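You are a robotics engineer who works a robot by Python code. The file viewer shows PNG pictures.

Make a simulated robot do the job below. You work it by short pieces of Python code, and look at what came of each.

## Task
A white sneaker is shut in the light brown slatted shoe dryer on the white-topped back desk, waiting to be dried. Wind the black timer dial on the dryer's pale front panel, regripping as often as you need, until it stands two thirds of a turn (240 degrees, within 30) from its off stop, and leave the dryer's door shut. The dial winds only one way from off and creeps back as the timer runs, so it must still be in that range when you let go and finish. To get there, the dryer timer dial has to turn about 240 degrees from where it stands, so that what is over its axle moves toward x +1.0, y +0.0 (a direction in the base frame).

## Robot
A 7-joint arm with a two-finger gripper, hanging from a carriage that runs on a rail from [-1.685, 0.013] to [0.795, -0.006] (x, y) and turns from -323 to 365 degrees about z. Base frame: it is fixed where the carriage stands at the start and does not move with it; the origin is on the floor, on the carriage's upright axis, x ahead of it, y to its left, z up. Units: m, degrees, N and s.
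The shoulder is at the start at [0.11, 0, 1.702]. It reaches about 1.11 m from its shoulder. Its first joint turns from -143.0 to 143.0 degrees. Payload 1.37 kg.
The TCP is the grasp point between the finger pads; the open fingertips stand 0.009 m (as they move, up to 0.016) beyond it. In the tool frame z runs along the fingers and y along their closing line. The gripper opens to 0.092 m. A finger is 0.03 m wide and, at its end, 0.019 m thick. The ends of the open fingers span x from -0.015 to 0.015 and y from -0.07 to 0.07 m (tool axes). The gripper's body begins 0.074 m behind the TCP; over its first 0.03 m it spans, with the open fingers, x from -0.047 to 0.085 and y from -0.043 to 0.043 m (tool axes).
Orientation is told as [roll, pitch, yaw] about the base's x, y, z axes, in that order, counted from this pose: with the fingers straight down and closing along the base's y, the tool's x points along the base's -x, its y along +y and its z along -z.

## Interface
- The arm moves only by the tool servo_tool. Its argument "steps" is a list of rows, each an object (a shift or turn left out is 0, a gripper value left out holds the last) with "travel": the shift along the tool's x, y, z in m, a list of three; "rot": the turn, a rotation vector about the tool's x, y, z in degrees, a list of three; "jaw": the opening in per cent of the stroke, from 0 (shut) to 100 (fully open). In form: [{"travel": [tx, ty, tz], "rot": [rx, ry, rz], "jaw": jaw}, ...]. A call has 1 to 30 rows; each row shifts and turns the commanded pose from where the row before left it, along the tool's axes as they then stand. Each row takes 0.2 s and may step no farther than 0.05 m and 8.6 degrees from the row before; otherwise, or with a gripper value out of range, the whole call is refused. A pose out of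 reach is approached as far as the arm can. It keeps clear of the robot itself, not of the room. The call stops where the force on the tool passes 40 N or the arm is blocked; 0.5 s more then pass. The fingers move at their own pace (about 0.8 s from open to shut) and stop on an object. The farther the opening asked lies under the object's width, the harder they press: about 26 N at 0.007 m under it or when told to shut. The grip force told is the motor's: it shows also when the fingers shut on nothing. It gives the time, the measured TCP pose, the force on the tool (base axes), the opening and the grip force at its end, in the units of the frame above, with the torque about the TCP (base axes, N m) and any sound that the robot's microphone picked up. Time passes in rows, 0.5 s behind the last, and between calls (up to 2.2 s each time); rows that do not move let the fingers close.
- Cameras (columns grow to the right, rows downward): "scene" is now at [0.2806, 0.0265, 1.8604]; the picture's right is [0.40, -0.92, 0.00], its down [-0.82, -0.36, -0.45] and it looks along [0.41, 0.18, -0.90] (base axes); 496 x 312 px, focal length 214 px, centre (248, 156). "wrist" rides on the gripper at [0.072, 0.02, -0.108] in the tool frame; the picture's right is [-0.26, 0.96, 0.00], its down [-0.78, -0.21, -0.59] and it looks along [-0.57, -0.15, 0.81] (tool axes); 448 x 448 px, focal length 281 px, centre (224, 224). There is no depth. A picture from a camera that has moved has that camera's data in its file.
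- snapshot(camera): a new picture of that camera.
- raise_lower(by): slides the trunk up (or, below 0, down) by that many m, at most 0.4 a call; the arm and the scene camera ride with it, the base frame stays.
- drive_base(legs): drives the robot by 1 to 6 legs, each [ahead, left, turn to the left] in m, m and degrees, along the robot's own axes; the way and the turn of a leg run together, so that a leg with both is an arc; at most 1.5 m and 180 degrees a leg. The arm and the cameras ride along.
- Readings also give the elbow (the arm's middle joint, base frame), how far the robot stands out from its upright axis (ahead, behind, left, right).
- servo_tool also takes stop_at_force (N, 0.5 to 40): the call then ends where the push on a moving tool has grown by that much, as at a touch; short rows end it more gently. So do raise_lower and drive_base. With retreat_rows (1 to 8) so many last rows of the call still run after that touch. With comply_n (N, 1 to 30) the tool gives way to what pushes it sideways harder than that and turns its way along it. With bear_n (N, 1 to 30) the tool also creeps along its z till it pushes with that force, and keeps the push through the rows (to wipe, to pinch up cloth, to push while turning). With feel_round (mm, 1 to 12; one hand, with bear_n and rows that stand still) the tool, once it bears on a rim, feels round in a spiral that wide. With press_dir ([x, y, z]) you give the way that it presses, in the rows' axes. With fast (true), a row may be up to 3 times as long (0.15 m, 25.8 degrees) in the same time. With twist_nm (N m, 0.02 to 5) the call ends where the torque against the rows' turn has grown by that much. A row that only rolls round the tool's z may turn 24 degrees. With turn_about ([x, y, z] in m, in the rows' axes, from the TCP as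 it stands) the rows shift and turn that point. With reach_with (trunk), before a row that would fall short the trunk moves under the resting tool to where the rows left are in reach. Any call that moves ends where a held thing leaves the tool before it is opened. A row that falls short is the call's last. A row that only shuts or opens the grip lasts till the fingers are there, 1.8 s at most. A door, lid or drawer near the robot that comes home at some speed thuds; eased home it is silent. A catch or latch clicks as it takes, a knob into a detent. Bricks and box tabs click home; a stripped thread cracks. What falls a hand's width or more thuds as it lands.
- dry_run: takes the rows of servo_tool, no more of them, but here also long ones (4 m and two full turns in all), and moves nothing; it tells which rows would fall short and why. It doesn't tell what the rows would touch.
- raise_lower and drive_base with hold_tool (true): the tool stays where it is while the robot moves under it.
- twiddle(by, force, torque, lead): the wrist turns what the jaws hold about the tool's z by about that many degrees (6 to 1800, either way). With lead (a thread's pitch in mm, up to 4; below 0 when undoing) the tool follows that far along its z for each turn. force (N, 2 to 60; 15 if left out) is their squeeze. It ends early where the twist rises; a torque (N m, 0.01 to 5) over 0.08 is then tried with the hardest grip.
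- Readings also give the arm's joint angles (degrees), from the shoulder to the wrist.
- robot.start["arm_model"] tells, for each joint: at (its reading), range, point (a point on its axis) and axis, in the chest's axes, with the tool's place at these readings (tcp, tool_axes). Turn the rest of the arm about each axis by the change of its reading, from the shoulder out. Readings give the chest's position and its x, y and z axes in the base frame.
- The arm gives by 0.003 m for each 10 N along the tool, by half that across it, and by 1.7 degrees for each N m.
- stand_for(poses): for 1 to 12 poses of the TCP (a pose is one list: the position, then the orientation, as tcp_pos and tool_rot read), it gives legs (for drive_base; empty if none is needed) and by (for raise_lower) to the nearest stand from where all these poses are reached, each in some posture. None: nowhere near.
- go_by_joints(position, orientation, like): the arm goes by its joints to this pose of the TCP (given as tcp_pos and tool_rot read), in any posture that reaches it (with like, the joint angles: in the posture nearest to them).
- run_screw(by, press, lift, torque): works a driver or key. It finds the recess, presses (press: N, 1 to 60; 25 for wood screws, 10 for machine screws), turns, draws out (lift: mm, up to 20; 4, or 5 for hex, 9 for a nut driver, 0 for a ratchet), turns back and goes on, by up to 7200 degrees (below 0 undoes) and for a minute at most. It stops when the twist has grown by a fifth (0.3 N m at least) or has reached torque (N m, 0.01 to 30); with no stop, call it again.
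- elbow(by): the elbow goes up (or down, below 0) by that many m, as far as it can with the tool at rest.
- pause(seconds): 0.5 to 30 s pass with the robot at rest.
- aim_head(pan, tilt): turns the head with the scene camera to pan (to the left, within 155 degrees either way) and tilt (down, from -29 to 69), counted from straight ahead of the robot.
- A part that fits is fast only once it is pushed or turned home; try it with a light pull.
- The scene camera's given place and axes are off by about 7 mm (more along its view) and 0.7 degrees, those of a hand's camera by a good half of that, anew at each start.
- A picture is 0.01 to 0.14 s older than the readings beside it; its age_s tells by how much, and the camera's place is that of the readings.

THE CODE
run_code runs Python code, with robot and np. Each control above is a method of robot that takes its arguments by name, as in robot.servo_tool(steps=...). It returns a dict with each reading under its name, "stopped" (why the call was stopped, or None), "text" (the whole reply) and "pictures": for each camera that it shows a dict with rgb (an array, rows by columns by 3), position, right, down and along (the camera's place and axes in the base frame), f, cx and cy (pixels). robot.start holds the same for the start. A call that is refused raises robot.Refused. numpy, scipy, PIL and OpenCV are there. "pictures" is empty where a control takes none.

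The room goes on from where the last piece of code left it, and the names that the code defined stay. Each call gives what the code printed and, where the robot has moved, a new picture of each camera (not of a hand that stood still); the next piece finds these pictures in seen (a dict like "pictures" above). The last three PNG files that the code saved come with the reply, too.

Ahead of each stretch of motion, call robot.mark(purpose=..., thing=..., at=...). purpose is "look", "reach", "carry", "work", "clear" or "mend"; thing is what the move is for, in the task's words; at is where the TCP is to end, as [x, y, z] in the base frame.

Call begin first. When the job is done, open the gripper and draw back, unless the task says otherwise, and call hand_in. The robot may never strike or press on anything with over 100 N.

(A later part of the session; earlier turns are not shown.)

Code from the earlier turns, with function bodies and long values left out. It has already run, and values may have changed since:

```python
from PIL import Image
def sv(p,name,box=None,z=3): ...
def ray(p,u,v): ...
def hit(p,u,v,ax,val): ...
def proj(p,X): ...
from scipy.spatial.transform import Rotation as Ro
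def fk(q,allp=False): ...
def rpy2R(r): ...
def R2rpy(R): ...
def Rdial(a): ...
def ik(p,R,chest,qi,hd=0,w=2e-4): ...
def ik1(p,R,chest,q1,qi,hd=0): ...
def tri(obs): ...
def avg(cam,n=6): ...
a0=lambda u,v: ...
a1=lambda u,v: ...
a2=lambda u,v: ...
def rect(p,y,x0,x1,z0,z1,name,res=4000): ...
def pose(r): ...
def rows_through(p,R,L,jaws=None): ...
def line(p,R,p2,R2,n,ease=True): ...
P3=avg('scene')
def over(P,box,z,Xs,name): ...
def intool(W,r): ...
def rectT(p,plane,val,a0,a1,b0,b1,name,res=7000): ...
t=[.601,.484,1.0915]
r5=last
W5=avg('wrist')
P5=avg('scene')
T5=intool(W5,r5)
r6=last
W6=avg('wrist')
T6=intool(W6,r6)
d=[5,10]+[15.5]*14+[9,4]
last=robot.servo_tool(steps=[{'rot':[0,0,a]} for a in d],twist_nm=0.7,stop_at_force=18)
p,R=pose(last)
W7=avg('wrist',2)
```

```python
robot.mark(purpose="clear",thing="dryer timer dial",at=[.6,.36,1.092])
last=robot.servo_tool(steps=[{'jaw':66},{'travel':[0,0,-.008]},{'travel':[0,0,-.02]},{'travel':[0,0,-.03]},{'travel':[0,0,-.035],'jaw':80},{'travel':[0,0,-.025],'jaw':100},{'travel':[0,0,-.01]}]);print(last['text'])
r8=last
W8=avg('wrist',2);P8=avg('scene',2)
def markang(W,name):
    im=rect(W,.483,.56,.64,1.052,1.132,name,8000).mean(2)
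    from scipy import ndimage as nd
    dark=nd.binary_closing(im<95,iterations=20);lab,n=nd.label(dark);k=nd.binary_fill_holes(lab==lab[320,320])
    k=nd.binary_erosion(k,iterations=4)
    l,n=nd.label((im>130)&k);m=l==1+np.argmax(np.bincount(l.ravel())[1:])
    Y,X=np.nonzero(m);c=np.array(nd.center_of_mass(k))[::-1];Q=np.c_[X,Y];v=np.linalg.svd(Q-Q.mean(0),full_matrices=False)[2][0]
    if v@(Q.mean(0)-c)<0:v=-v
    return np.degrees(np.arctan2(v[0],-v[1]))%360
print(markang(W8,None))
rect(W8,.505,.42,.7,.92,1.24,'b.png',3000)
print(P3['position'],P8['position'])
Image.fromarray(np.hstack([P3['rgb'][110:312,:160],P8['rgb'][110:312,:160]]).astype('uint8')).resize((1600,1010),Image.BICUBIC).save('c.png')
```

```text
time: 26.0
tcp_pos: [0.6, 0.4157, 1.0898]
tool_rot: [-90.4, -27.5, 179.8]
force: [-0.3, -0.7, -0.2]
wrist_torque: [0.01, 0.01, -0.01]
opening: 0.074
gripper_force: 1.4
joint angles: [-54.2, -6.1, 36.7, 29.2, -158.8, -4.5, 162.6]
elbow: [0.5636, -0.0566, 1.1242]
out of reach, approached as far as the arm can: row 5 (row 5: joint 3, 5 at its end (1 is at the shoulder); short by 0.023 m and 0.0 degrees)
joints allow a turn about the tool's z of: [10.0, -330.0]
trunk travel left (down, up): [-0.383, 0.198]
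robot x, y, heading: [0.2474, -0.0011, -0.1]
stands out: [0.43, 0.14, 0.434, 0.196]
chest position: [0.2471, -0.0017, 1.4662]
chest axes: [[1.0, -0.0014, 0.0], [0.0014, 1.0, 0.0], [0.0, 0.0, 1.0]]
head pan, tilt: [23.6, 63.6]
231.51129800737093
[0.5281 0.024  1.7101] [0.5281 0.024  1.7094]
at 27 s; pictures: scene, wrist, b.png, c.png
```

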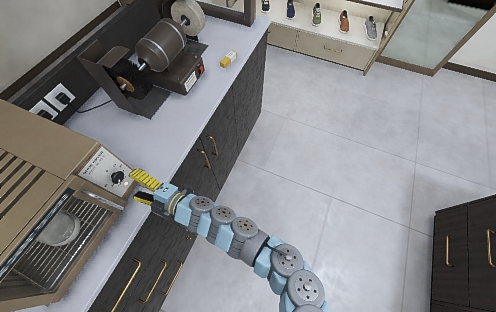

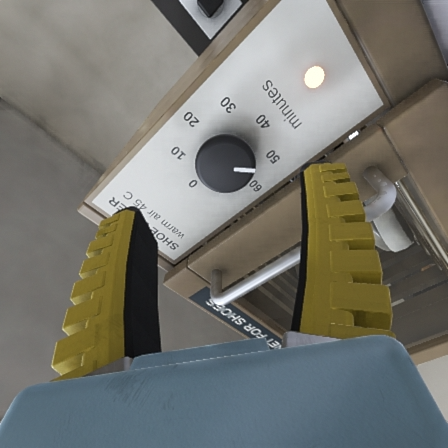

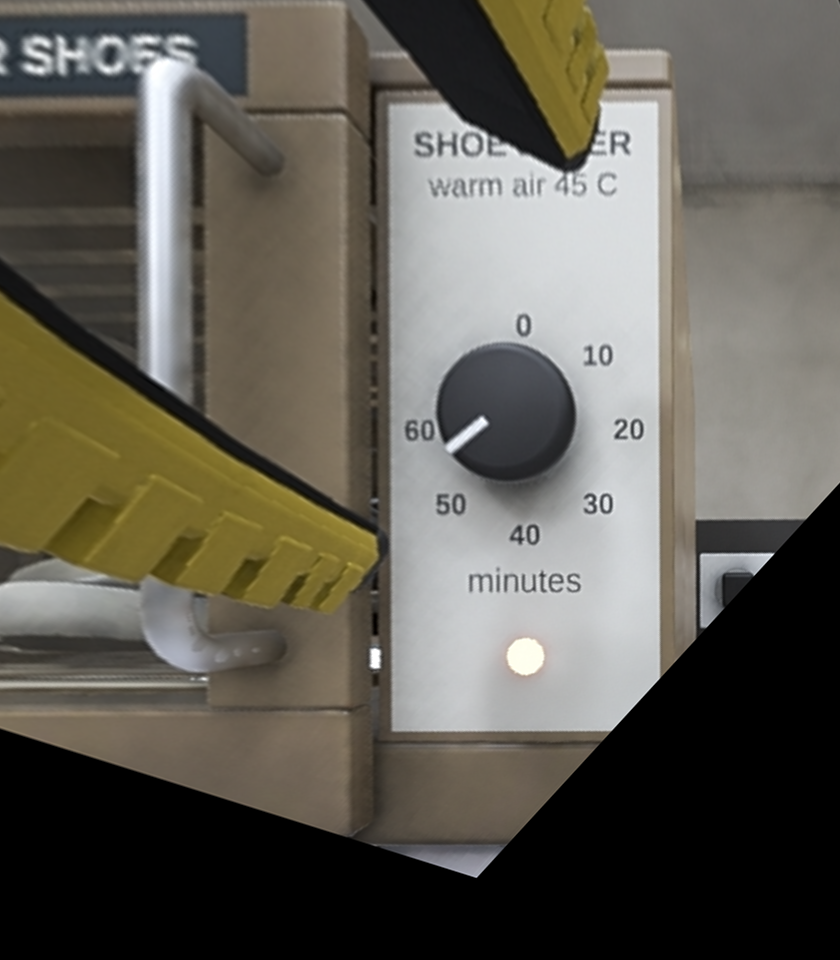

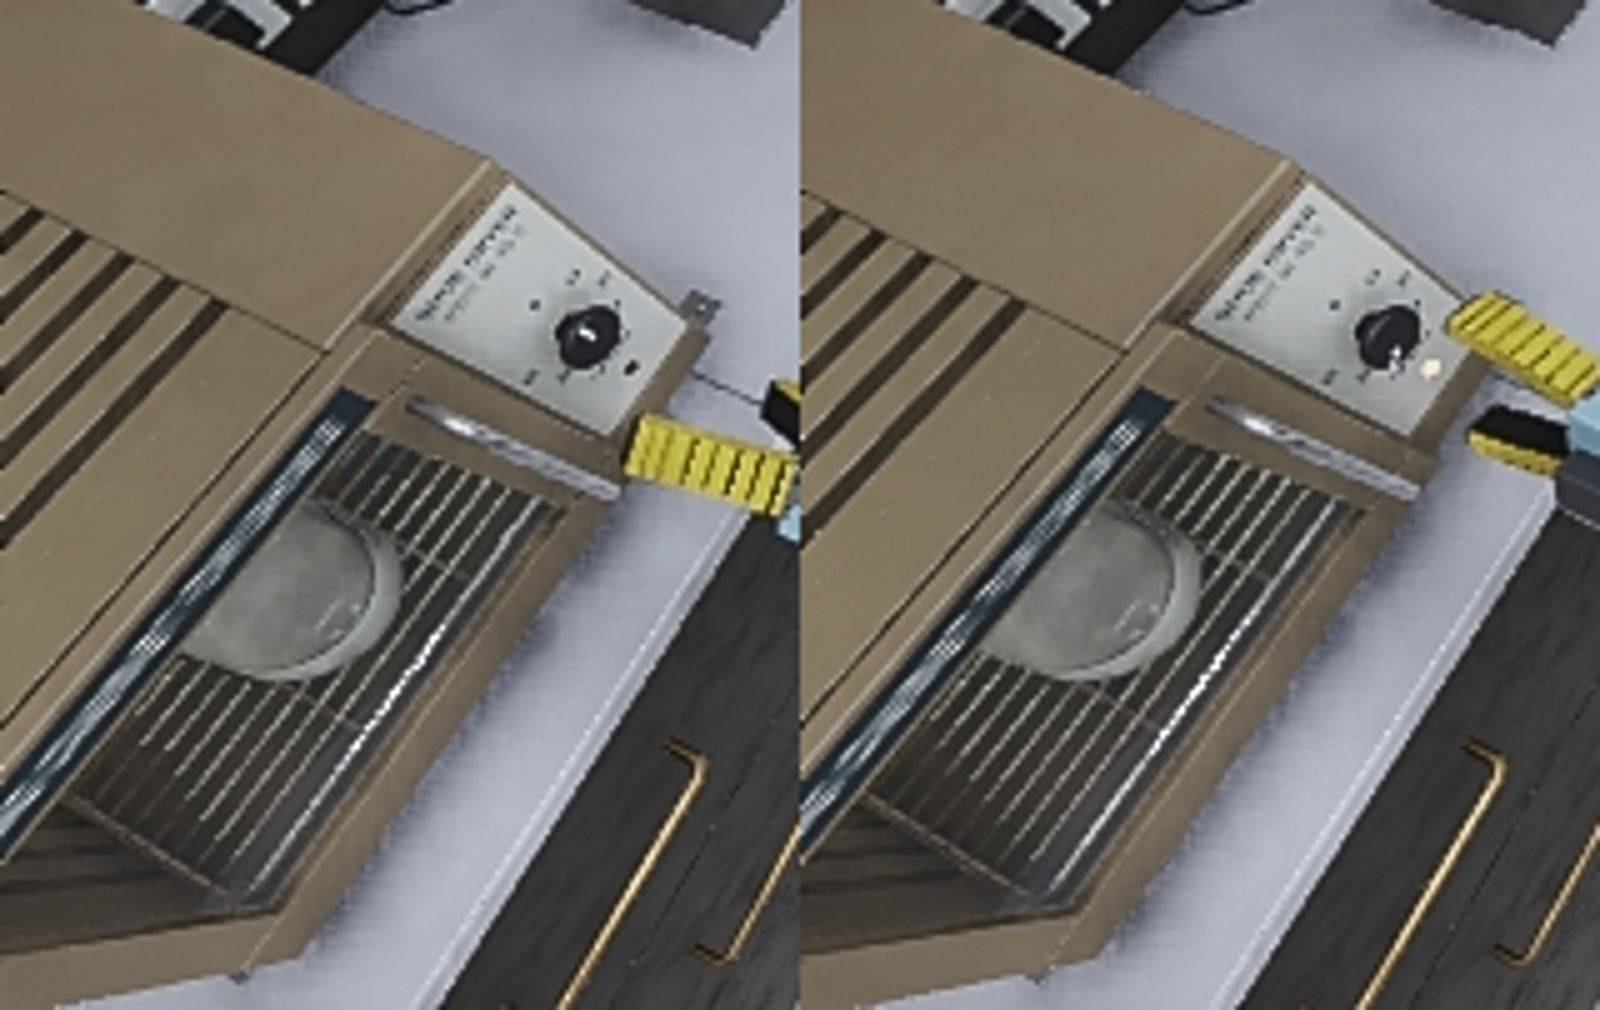

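```python
print(markang(seen['wrist'],None))
for i in range(5):
    o=robot.snapshot(camera='wrist');print(o.get('time'),markang(o['pictures']['wrist'],'a.png'))
p,R=pose(last)
for t,a in (([.6,.35,1.06],90),([.6,.35,1.09],60),([.63,.35,1.07],100),([.6,.35,1.04],117)):
    print(t,a,robot.dry_run(steps=rows_through(p,R,line(p,R,t,Rdial(a),8)))['text'])
o=robot.snapshot(camera='wrist');print(o.get('time'),o['text'],markang(o['pictures']['wrist'],'a.png'))
```

```text
226.48870925889344
None 217.6513368585454
None 215.9860633501175
None 213.84041659619473
None 211.72217211849352
None 209.6380841232422
[0.6, 0.35, 1.06] 90 would fall short: row 6 (row 6: joint 3, 5 at its end (1 is at the shoulder); short by 0.011 m and 4.0 degrees; another posture of the arm reaches the last pose; with reach_with the robot looks for a place from which the rows are in reach)
[0.6, 0.35, 1.09] 60 would fall short: row 3, 4, 5, 6, 7, 8 (row 3: joint 3, 5 at its end (1 is at the shoulder); short by 0.008 m and 6.0 degrees; another posture of the arm reaches the last pose; with reach_with the robot looks for a place from which the rows are in reach)
[0.63, 0.35, 1.07] 100 would fall short: row 3, 6 (row 3: joint 3, 5 at its end (1 is at the shoulder); short by 0.012 m and 3.0 degrees; another posture of the arm reaches the last pose; with reach_with the robot looks for a place from which the rows are in reach)
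[0.6, 0.35, 1.04] 117 every row is in reach
None taken 204.006930893122
at 33 s; pictures: scene, wrist, a.png
```

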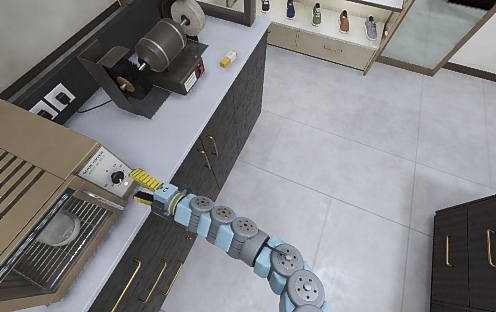

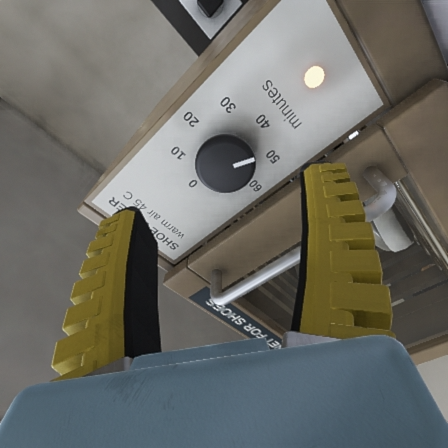

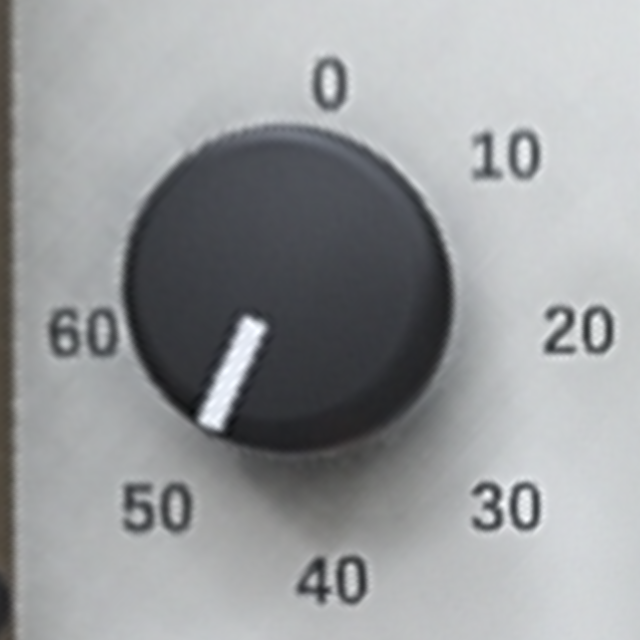

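```python
p,R=pose(last)
C=np.array([.598,.487,1.0915])
L=line(p,R,[.598,.47,1.0915],Rdial(43),9,ease=False)+[(C-[0,.009,0],Rdial(43)),(C-[0,.003,0],Rdial(43)),(C,Rdial(43))]
rows=rows_through(p,R,L,[70,60]+[None]*10)+[{'jaw':35},{},{}]
o=robot.dry_run(steps=rows);print(o['text'])
if 'every row' in o['text']:
    robot.mark(purpose="mend",thing="dryer timer dial",at=C.tolist())
    last=robot.servo_tool(steps=rows);print(last['text'])
    W9=avg('wrist',1)
    rect(W9,.505,.5,.7,.98,1.2,'b.png',4000)
```

```text
every row is in reach
time: 38.5
tcp_pos: [0.598, 0.4898, 1.0921]
tool_rot: [-90.6, 47.6, 179.7]
force: [3.4, 1.6, 0.1]
mean force: [1.83, 2.05, -0.15]
wrist_torque: [0.06, 0.01, -0.01]
opening: 0.0388
gripper_force: 19.5
joint angles: [-69.3, -4.2, 33.9, 26.8, -154.4, -2.6, 82.0]
elbow: [0.5866, 0.0129, 1.1106]
joints allow a turn about the tool's z of: [110.0, -260.0]
trunk travel left (down, up): [-0.383, 0.198]
robot x, y, heading: [0.2474, -0.001, -0.1]
stands out: [0.439, 0.14, 0.509, 0.149]
chest position: [0.2473, -0.0016, 1.4664]
chest axes: [[1.0, -0.0015, 0.0003], [0.0015, 1.0, 0.0002], [-0.0003, -0.0002, 1.0]]
head pan, tilt: [23.6, 63.6]
at 39 s; pictures: scene, wrist, b.png
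```

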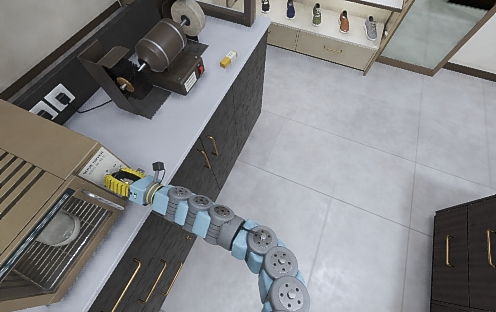

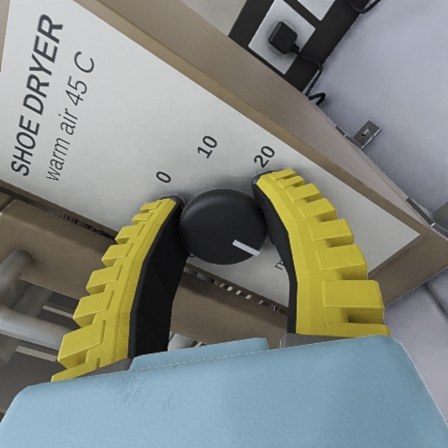

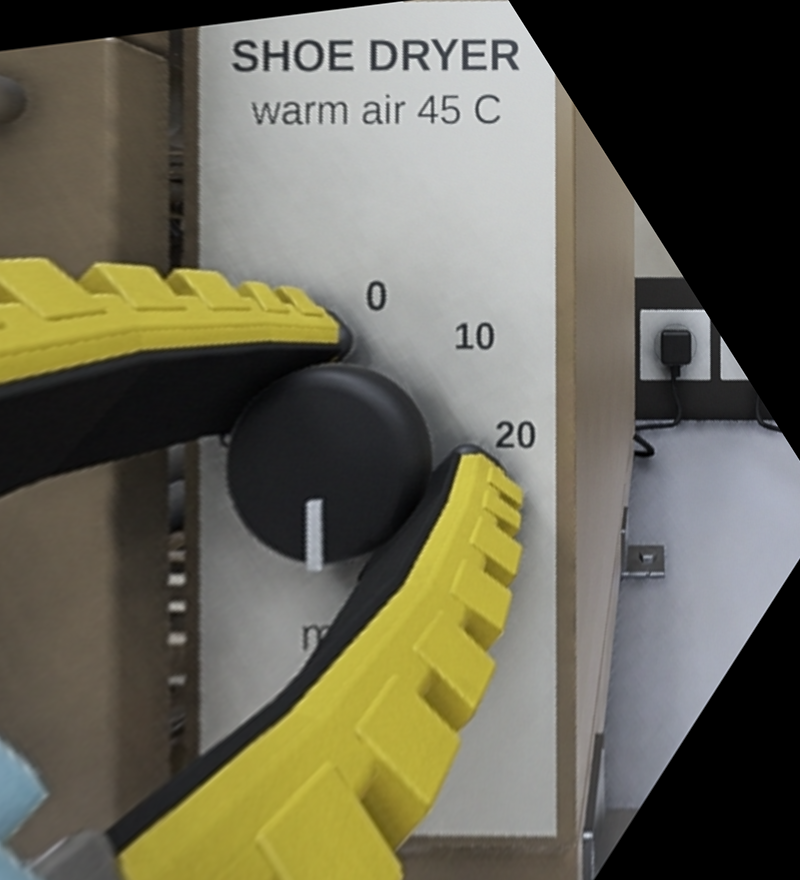

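```python
p,R=pose(last)
turn=[{'rot':[0,0,a]} for a in (7,14,16,16,15,11,6)]
R1=R@Ro.from_rotvec([0,0,85],degrees=True).as_matrix()
def retreat(dy,dz,da):
    fy=[.06,.2,.4,.6,.8,.93,1];fz=[0,0,.15,.45,.75,.92,1]
    L=[(p+[0,-dy*a,dz*b],R1@Ro.from_rotvec([0,0,da*b],degrees=True).as_matrix()) for a,b in zip(fy,fz)]
    return [{'jaw':62}]+rows_through(p,R1,L,[None,None,75,100,None,None,None])
for c in ((.13,-.05,-20),(.13,-.05,-10),(.12,-.06,-20),(.11,-.04,-20)):
    print(c,robot.dry_run(steps=turn+retreat(*c))['text'])
rect(avg('wrist',1),.505,.5,.7,.98,1.2,'b.png',4000)
```

```text
(0.13, -0.05, -20) every row is in reach
(0.13, -0.05, -10) every row is in reach
(0.12, -0.06, -20) every row is in reach
(0.11, -0.04, -20) every row is in reach
at 42 s; pictures: scene, wrist, b.png
```

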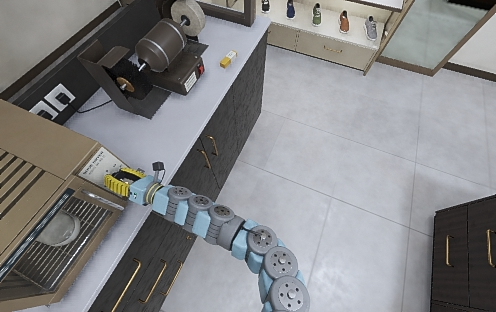

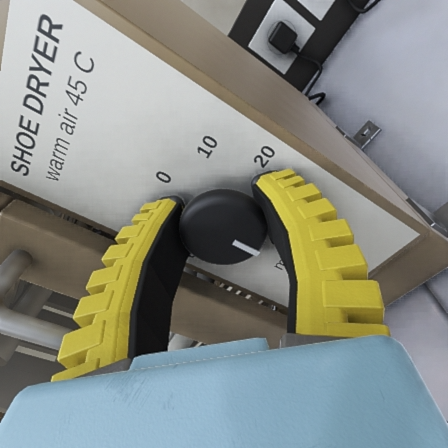

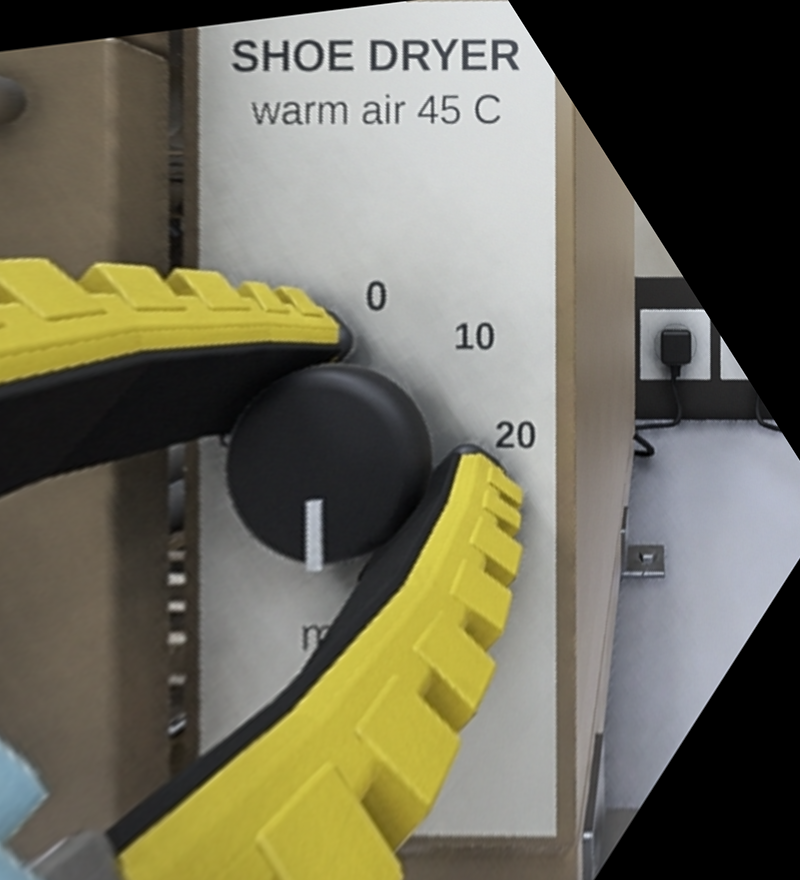

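```python
back=retreat(.13,-.05,-10)
robot.mark(purpose="work",thing="dryer timer dial",at=C.tolist())
last=robot.servo_tool(steps=turn,twist_nm=0.5);print(last['text'])
if not last['stopped']:
    robot.mark(purpose="clear",thing="dryer timer dial",at=(p+[0,-.13,-.05]).tolist())
    last=robot.servo_tool(steps=back);print(last['text'])
W10=avg('wrist',1)
rect(W10,.505,.42,.7,.92,1.24,'b.png',3000)
try: print('dial',markang(W10,'a.png'))
except Exception as e: print(e)
```

```text
time: 44.3
tcp_pos: [0.5976, 0.4894, 1.0906]
tool_rot: [-90.1, -37.4, 179.9]
force: [0.7, 3.6, 0.2]
wrist_torque: [0.02, -0.08, -0.05]
opening: 0.0367
gripper_force: 13.0
joint angles: [-71.6, -4.7, 36.2, 26.6, -127.0, -3.0, 143.4]
elbow: [0.5883, 0.013, 1.1228]
joints allow a turn about the tool's z of: [30.0, -340.0]
trunk travel left (down, up): [-0.383, 0.198]
robot x, y, heading: [0.2473, -0.001, -0.1]
stands out: [0.416, 0.14, 0.509, 0.154]
chest position: [0.2469, -0.0016, 1.4664]
chest axes: [[1.0, -0.0013, -0.0002], [0.0013, 1.0, 0.0001], [0.0002, -0.0001, 1.0]]
head pan, tilt: [23.6, 63.6]
time: 47.0
tcp_pos: [0.5972, 0.3563, 1.0432]
tool_rot: [-90.2, -27.9, -179.8]
force: [0.4, 0.5, 1.3]
wrist_torque: [0.03, -0.01, -0.01]
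opening: 0.0916
gripper_force: 0.0
joint angles: [-53.1, -8.8, 36.7, 27.4, -157.4, -8.6, 157.7]
elbow: [0.542, -0.1026, 1.1068]
joints allow a turn about the tool's z of: [10.0, -330.0]
trunk travel left (down, up): [-0.383, 0.198]
robot x, y, heading: [0.2474, -0.0011, -0.1]
stands out: [0.429, 0.14, 0.372, 0.227]
chest position: [0.2471, -0.0018, 1.4664]
chest axes: [[1.0, -0.0014, 0.0], [0.0014, 1.0, -0.0001], [0.0, 0.0001, 1.0]]
head pan, tilt: [23.6, 63.6]
dial 252.08295738490605
at 47 s; pictures: scene, wrist, b.png, a.png
```

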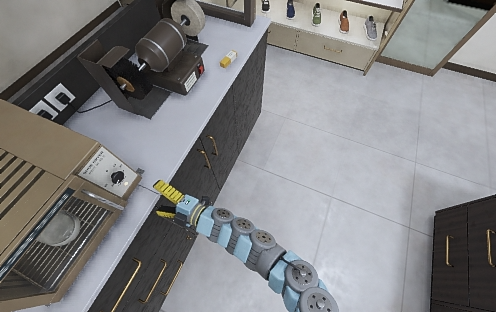

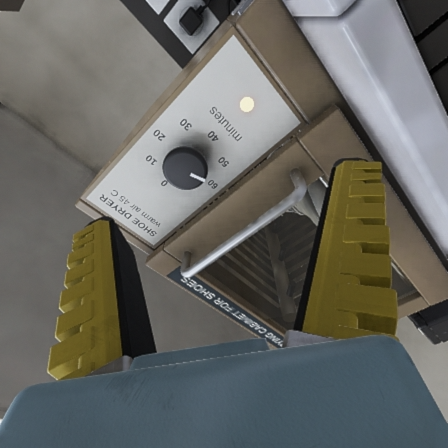

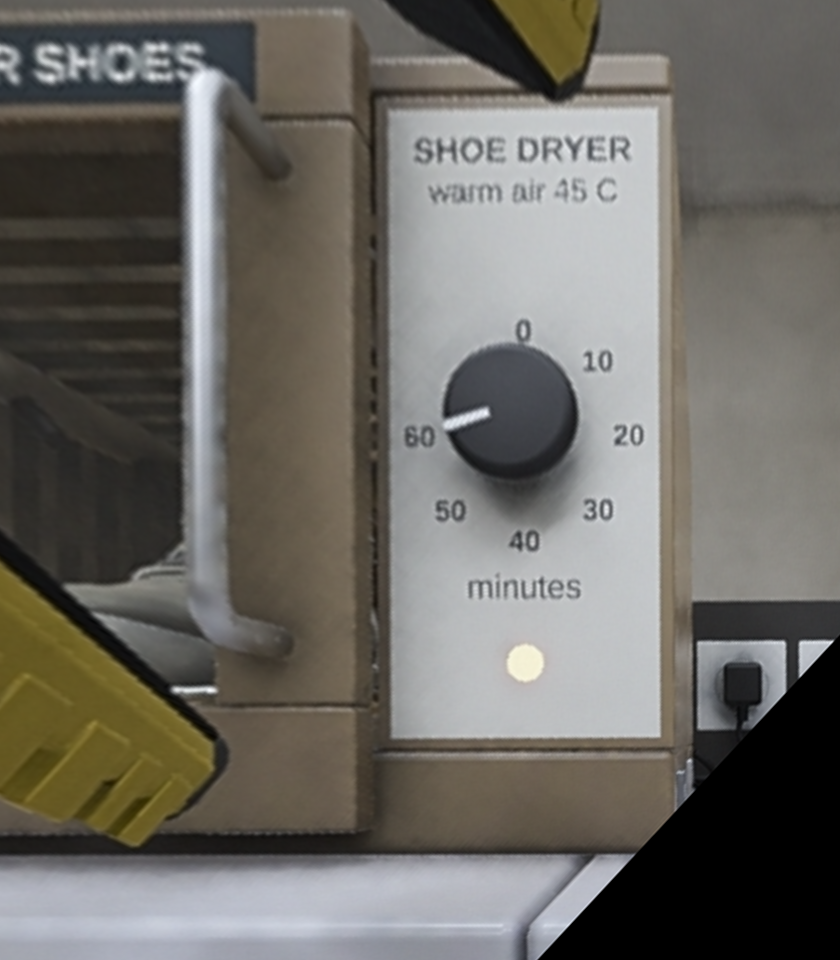

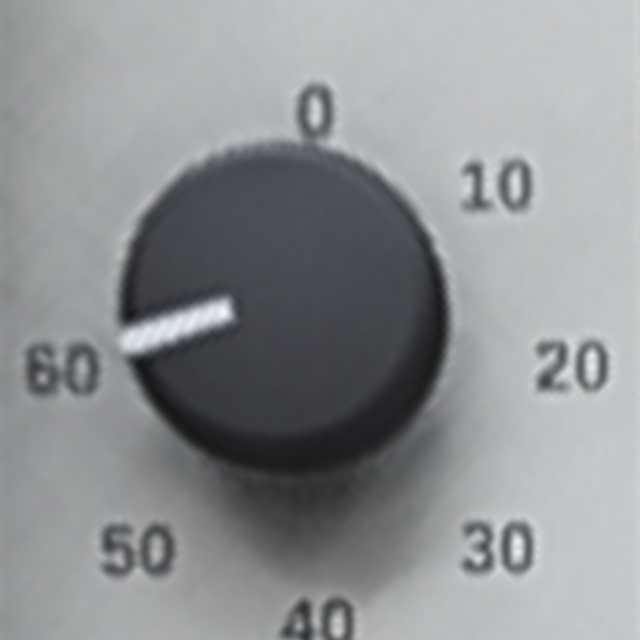

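Request:
hand_in()

```text
Handed in.
```

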